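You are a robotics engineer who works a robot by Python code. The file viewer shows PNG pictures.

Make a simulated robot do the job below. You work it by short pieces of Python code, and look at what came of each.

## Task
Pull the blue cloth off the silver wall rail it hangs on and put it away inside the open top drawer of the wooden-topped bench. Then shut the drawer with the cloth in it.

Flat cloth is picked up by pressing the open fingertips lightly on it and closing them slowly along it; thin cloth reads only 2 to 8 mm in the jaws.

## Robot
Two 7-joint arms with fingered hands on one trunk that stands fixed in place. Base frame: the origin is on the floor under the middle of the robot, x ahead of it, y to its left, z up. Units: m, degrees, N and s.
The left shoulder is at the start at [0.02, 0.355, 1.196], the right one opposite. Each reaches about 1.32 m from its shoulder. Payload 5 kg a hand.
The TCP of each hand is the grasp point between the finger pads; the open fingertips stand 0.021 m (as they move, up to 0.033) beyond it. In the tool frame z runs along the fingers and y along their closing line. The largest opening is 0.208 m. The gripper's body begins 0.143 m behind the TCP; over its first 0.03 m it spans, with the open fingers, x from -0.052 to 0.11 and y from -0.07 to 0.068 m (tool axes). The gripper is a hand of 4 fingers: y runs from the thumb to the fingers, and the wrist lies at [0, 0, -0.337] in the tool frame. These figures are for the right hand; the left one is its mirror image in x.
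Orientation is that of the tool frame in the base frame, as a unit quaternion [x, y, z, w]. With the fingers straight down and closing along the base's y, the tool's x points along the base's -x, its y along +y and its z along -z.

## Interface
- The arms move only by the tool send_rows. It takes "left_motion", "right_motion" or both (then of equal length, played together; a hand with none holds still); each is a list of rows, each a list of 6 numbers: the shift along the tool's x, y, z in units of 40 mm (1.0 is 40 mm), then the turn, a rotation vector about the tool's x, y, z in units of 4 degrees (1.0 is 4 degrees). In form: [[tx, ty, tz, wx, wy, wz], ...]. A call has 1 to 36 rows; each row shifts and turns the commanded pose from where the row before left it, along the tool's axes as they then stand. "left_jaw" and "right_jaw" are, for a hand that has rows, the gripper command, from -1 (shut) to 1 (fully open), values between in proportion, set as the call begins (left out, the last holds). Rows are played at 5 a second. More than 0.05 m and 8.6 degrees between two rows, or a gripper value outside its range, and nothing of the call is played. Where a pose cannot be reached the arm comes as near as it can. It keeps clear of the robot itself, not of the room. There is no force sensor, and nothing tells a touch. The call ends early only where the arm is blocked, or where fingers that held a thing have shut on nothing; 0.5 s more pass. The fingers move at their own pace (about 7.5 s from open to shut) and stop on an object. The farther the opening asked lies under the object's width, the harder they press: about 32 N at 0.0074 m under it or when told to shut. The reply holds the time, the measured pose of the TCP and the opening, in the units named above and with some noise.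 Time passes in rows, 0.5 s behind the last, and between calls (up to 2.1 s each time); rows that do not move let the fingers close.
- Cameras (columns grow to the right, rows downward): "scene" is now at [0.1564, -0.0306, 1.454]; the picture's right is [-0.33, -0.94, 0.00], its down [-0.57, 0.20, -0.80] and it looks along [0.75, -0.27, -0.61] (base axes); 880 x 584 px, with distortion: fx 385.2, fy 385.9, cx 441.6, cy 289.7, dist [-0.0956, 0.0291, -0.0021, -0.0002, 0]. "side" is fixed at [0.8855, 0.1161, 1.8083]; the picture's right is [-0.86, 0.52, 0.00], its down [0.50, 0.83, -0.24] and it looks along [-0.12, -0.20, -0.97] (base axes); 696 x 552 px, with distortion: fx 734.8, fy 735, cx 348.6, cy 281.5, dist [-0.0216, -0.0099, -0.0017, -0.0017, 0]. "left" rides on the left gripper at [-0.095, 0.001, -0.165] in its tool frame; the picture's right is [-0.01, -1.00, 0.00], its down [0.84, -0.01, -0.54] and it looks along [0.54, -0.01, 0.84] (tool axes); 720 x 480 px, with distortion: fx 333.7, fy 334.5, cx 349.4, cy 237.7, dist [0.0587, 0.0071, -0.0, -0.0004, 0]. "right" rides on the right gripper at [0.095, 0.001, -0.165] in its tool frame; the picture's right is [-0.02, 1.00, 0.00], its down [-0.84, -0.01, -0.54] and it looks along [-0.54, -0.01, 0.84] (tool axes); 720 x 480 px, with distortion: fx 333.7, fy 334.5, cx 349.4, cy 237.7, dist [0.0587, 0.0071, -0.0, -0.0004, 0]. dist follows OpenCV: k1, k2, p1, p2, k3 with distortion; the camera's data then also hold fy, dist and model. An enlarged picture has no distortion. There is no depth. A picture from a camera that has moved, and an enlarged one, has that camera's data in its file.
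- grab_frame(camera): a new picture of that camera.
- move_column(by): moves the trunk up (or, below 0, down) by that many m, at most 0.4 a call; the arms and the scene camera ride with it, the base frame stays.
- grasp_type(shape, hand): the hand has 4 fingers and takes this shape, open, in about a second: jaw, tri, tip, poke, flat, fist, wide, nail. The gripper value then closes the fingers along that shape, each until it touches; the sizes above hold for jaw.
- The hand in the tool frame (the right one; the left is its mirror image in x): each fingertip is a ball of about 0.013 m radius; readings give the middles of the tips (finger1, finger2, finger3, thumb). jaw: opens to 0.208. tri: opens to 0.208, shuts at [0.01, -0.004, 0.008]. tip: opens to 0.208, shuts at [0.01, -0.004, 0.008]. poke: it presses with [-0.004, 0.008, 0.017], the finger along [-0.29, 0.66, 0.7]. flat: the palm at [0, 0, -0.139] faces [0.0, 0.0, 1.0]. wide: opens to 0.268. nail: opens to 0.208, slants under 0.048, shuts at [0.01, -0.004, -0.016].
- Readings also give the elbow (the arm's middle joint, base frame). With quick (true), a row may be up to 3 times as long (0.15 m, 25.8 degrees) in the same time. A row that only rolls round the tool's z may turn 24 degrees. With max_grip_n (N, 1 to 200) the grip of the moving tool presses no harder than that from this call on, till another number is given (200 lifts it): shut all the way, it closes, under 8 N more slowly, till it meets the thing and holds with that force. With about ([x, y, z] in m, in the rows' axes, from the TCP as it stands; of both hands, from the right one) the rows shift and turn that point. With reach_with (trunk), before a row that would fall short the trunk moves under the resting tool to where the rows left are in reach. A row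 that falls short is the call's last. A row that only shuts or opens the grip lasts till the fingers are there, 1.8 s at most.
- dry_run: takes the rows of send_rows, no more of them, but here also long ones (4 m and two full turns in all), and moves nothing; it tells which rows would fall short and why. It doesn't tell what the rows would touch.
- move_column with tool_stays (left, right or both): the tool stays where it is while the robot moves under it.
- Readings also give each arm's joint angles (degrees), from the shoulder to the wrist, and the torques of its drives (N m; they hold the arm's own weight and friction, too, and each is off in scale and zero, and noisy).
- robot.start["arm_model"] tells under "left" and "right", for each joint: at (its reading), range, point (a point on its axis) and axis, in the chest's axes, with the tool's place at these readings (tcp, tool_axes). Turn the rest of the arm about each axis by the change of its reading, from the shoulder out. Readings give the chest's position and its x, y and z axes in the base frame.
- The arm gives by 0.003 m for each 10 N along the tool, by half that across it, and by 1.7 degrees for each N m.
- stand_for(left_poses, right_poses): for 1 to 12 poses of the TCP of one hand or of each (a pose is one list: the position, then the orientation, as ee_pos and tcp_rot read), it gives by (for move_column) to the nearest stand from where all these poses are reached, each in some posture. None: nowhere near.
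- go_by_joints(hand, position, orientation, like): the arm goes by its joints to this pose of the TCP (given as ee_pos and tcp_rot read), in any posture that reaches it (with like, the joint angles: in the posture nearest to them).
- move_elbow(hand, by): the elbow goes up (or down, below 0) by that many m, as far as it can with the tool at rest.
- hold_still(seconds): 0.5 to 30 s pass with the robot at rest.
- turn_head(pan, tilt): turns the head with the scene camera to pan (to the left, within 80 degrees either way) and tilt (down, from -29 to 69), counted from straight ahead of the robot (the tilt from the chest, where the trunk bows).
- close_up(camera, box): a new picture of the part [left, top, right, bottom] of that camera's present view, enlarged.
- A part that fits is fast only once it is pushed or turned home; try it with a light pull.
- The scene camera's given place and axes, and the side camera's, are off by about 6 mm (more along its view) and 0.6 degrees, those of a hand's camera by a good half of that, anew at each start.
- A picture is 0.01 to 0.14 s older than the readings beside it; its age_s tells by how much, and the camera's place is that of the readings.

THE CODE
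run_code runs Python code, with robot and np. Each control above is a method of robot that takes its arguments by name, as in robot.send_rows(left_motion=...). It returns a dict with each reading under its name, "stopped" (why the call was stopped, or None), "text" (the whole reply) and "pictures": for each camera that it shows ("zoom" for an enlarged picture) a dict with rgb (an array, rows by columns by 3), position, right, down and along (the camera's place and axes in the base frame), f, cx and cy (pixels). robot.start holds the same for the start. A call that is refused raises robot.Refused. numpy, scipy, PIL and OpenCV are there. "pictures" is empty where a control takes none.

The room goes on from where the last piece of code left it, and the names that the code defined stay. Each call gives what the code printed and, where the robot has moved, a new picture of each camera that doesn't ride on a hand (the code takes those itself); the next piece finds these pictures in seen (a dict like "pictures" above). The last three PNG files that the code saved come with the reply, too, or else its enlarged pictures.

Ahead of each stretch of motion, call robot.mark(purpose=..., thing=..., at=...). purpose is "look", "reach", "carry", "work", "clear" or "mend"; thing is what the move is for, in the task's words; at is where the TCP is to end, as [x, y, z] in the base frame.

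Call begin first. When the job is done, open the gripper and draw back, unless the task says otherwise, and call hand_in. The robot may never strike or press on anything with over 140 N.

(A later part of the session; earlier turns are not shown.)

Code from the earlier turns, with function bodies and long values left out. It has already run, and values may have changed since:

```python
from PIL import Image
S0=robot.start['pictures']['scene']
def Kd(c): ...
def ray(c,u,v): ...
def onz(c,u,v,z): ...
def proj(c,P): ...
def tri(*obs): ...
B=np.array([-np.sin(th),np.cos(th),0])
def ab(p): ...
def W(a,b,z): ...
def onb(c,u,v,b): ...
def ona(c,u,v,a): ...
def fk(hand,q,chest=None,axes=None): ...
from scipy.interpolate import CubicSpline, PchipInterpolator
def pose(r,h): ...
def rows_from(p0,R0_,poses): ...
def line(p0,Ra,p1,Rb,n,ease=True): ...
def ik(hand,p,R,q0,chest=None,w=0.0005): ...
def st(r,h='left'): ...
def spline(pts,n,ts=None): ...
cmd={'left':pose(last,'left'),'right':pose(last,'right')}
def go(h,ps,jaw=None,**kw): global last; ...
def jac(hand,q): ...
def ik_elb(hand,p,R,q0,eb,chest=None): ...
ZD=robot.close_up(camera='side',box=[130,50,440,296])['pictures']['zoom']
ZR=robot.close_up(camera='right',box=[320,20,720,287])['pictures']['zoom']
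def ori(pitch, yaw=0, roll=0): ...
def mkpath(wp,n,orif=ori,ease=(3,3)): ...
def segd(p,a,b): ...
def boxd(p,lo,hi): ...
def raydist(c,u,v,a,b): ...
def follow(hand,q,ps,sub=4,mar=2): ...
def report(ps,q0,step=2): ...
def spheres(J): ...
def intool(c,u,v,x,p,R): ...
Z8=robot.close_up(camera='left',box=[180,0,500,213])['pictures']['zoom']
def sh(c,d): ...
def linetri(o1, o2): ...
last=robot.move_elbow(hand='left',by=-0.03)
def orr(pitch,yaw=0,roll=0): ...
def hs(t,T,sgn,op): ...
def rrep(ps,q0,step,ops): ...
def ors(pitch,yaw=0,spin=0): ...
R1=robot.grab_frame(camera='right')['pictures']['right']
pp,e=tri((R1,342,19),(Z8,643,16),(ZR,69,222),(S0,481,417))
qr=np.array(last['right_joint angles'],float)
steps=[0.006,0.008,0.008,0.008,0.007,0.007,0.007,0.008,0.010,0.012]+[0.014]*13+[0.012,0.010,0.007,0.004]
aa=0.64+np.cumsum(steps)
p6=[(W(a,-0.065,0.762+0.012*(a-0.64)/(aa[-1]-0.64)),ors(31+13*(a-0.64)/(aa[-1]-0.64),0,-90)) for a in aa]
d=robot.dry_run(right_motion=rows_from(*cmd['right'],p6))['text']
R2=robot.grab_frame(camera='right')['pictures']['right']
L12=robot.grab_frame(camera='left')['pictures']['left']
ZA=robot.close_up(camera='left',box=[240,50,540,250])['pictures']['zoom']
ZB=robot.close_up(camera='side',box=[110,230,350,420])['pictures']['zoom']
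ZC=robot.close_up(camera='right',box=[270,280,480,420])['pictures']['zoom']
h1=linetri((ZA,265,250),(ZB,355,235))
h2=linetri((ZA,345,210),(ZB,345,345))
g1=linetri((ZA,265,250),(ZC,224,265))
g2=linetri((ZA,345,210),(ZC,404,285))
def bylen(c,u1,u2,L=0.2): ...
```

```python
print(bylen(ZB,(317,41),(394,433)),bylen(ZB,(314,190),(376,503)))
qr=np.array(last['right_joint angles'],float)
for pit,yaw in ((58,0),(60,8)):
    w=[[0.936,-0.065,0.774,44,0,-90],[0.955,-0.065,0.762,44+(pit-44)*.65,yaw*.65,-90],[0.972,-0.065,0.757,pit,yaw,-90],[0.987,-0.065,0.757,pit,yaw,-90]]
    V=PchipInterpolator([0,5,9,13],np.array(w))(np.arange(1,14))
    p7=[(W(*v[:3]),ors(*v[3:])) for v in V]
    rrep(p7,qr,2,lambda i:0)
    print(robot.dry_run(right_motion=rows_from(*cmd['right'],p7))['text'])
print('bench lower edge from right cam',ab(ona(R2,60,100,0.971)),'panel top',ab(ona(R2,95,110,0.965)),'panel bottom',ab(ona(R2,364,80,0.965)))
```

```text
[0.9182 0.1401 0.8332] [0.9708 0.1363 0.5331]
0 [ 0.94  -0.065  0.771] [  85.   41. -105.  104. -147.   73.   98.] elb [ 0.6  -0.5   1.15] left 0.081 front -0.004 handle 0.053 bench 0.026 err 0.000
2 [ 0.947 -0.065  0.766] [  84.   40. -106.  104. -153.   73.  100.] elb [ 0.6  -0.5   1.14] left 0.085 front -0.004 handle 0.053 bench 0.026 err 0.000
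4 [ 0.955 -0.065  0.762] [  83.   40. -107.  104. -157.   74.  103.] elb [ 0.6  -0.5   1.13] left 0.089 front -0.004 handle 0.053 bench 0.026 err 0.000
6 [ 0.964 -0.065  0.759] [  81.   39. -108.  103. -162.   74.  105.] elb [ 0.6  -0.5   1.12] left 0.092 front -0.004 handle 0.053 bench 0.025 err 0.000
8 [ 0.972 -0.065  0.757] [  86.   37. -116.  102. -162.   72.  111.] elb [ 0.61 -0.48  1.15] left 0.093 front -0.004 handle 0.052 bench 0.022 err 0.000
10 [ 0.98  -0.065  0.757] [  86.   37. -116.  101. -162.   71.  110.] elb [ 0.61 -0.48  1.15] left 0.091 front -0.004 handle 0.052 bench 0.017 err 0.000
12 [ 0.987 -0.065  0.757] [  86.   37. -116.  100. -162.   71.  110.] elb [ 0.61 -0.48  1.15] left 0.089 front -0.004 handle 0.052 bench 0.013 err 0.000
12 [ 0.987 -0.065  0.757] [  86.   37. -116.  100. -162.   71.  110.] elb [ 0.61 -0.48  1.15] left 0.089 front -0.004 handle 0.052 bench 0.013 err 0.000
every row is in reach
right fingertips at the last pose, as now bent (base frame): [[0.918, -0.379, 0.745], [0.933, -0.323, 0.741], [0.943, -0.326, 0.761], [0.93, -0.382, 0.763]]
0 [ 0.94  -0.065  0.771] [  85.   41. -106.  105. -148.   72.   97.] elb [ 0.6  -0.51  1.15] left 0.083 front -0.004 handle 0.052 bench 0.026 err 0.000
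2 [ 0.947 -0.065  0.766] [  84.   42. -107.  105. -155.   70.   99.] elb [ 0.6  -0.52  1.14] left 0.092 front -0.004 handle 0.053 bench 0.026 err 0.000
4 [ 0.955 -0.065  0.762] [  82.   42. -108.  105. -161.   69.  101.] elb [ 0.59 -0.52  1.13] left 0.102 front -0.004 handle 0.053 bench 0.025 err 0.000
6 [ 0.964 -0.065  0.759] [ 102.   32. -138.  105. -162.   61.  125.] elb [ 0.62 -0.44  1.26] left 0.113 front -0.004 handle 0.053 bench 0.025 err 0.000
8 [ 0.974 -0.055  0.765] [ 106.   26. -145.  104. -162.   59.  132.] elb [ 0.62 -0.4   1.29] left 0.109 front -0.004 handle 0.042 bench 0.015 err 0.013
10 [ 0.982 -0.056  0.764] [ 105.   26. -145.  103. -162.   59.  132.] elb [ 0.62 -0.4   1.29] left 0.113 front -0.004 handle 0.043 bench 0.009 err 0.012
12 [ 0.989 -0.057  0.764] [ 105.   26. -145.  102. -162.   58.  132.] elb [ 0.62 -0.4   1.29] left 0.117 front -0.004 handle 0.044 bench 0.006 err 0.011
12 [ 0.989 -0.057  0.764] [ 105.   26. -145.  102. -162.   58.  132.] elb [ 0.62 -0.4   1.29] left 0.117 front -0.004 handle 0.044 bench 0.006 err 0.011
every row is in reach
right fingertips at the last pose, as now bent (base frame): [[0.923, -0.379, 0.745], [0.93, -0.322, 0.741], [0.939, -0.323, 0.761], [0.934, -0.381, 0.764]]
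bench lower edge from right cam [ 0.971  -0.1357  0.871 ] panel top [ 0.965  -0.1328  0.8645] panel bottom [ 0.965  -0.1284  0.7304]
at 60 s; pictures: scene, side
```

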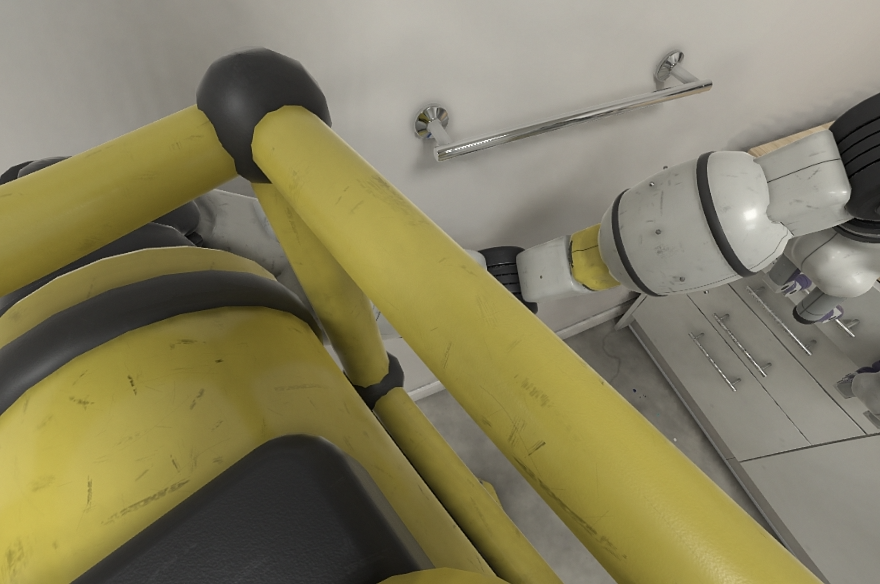

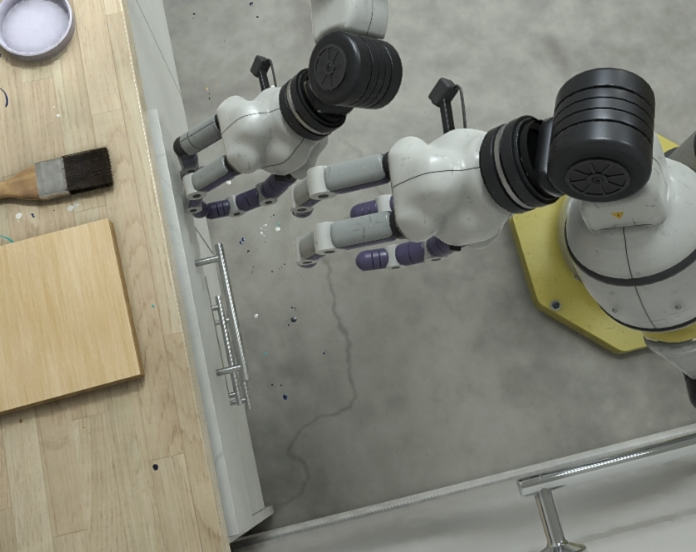

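```python
w=[[0.936,-0.065,0.774,44,0,-90],[0.958,-0.065,0.760,52,0,-90],[0.977,-0.065,0.753,56,0,-90],[0.986,-0.065,0.753,56,0,-90],[0.990,-0.065,0.753,56,0,-90]]
V=PchipInterpolator([0,4,7,9,11],np.array(w))(np.arange(1,12))
p7=[(W(*v[:3]),ors(*v[3:])) for v in V]
d=robot.dry_run(right_motion=rows_from(*cmd['right'],p7))['text'];assert d.startswith('every'),d
robot.mark(purpose="work",thing="top drawer (push it shut)",at=[float(x) for x in W(0.99,-0.065,0.753)])
r=go('right',p7)
ZA2=robot.close_up(camera='left',box=[240,50,540,250])['pictures']['zoom'];Image.fromarray(ZA2['rgb']).save('a.png')
R3=robot.grab_frame(camera='right')['pictures']['right'];Image.fromarray(R3['rgb']).save('b.png')
ZE=robot.close_up(camera='left',box=[260,240,440,360])['pictures']['zoom'];Image.fromarray(ZE['rgb']).save('c.png')
```

```text
t 62.5 stop None | tcp [ 0.9915 -0.0648  0.7547] open 0.0038 elbow [ 0.6047 -0.49    1.1216] 
  q [81.1, 38.3, -107.4, 98.8, -161.1, 71.0, 103.2] tau [65.38, 10.18, 33.54, 1.46, -2.99, 1.09, -0.3] chest [0.0009, 0.0008, 1.1966] 
  tips [[0.0287, 0.0102, 0.0071], [-0.0299, 0.0121, 0.0075], [-0.0287, -0.011, 0.0069], [0.0305, -0.0139, 0.0072]]
at 62 s; pictures: scene, side, a.png, b.png, c.png
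```

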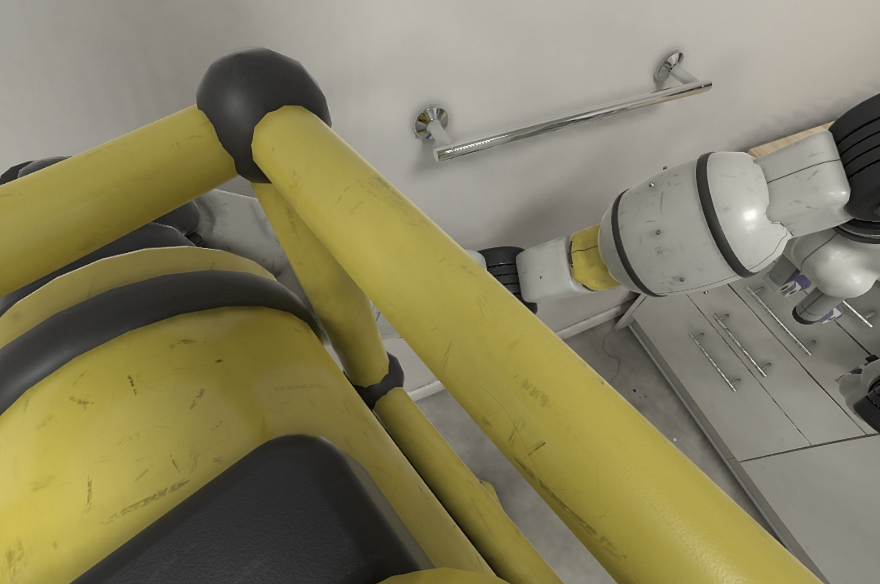

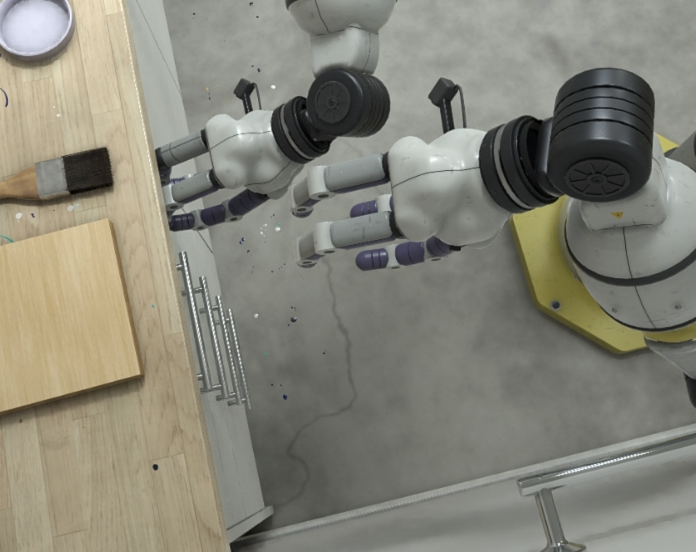

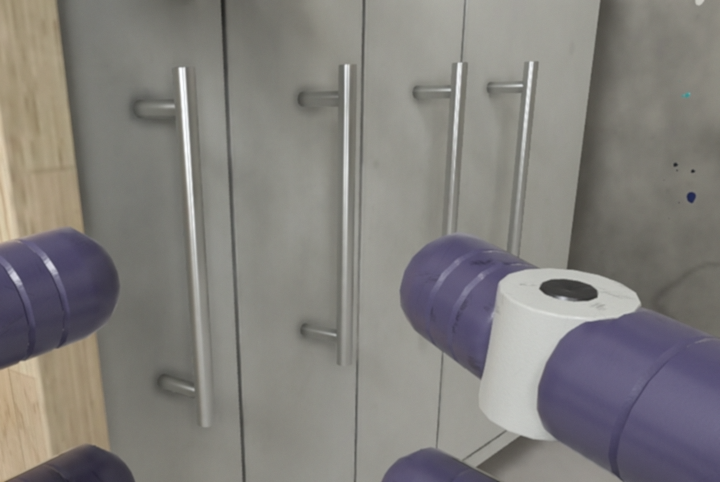

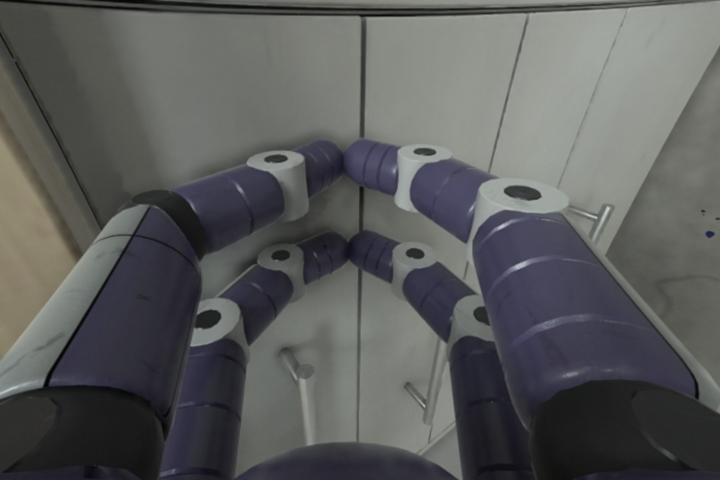

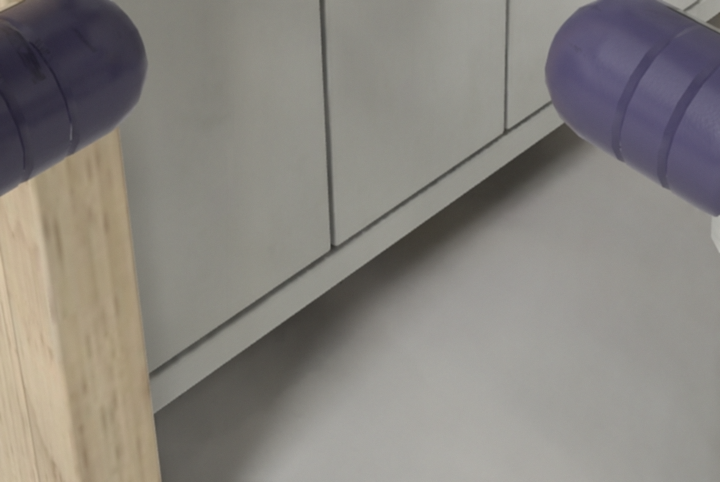

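```python
w=[[0.990,-0.065,0.753,56,0,-90],[0.92,-0.075,0.756,54,0,-90],[0.81,-0.11,0.775,47,0,-90]]
p8,_=mkpath(w,11,orif=ors,ease=(1,3))
rrep(p8,np.array(last['right_joint angles'],float),3,lambda i:min(0.208,0.015*(i+1)))
d=robot.dry_run(right_motion=rows_from(*cmd['right'],p8))['text'];assert d.startswith('every'),d
robot.mark(purpose="clear",thing="top drawer",at=[float(x) for x in W(0.81,-0.11,0.775)])
r=go('right',p8,jaw=1)
ZA3=robot.close_up(camera='left',box=[240,50,540,250])['pictures']['zoom'];Image.fromarray(ZA3['rgb']).save('a.png')
R4=robot.grab_frame(camera='right')['pictures']['right'];Image.fromarray(R4['rgb']).save('b.png')
ZE2=robot.close_up(camera='left',box=[260,240,440,360])['pictures']['zoom'];Image.fromarray(ZE2['rgb']).save('c.png')
print(bylen(ZA2,(184,68),(205,427)),bylen(ZA2,(347,65),(344,364)))
```

```text
0 [ 0.979 -0.066  0.753] [  81.   39. -107.  101. -161.   72.  104.] elb [ 0.6  -0.49  1.12] left 0.090 front -0.004 handle 0.053 bench 0.014 err 0.000
3 [ 0.916 -0.076  0.756] [  81.   42. -108.  109. -160.   77.  105.] elb [ 0.6  -0.51  1.12] left 0.091 front -0.004 handle 0.063 bench 0.051 err 0.000
6 [ 0.857 -0.092  0.764] [  82.   45. -108.  117. -158.   81.  106.] elb [ 0.59 -0.54  1.13] left 0.096 front -0.004 handle 0.079 bench 0.075 err 0.000
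9 [ 0.815 -0.108  0.774] [  83.   47. -107.  123. -154.   84.  106.] elb [ 0.58 -0.56  1.14] left 0.112 front -0.004 handle 0.100 bench 0.082 err 0.000
10 [ 0.81  -0.11   0.775] [  83.   47. -107.  124. -153.   84.  105.] elb [ 0.58 -0.56  1.14] left 0.114 front -0.004 handle 0.104 bench 0.079 err 0.000
t 65.2 stop None | tcp [ 0.81   -0.1121  0.7731] open 0.208 elbow [ 0.5772 -0.5644  1.1418] 
  q [83.6, 47.5, -107.6, 123.8, -153.7, 83.6, 105.7] tau [52.47, 10.45, 30.41, 4.88, -2.33, 1.41, -0.1] chest [0.0013, 0.0002, 1.1956] 
  tips [[0.0289, 0.117, 0.0089], [-0.029, 0.1177, 0.0089], [-0.0291, -0.1169, 0.0096], [0.0288, -0.1159, 0.0077]]
[0.9836 0.1347 0.7972] [0.9865 0.1348 0.6507]
at 65 s; pictures: scene, side, a.png, b.png, c.png
```

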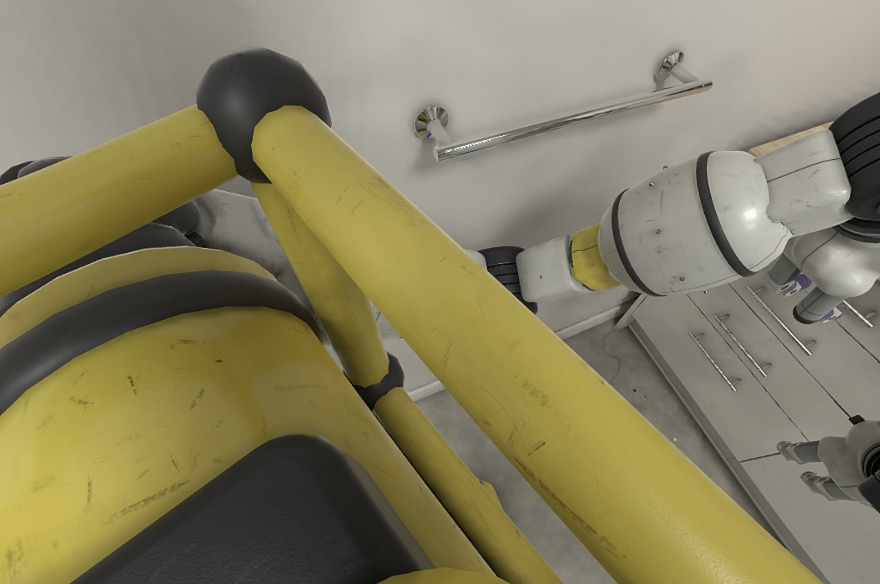

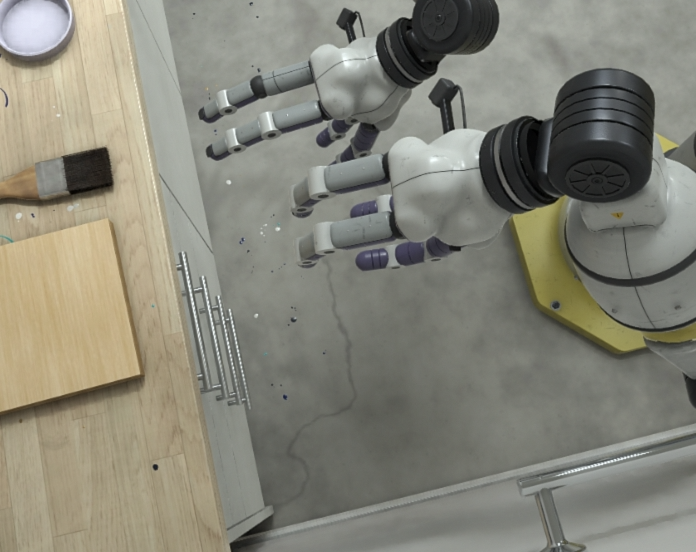

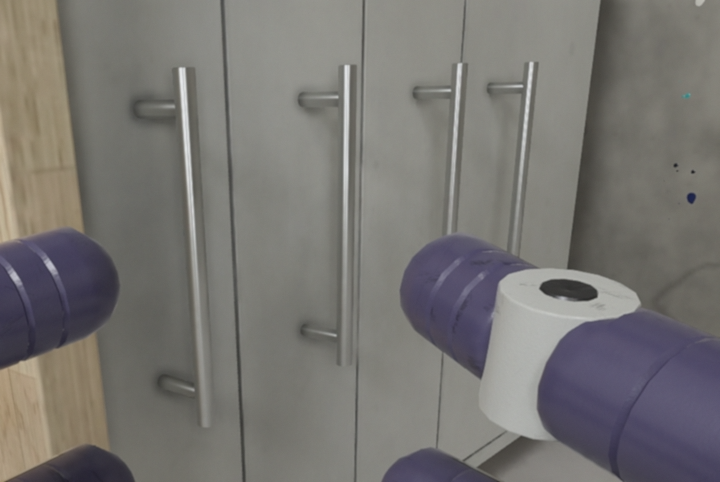

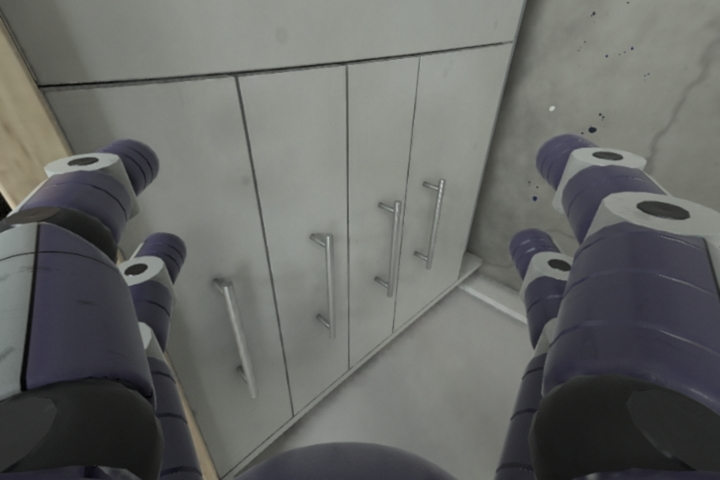

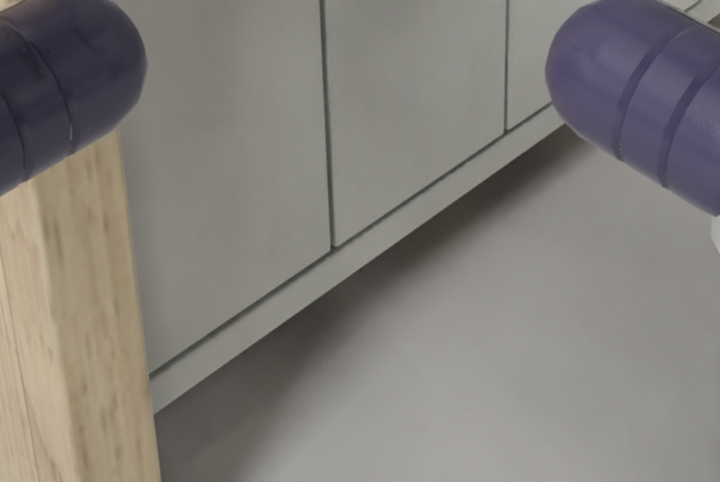

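Request:
hand_in()

```text
Handed in.
```

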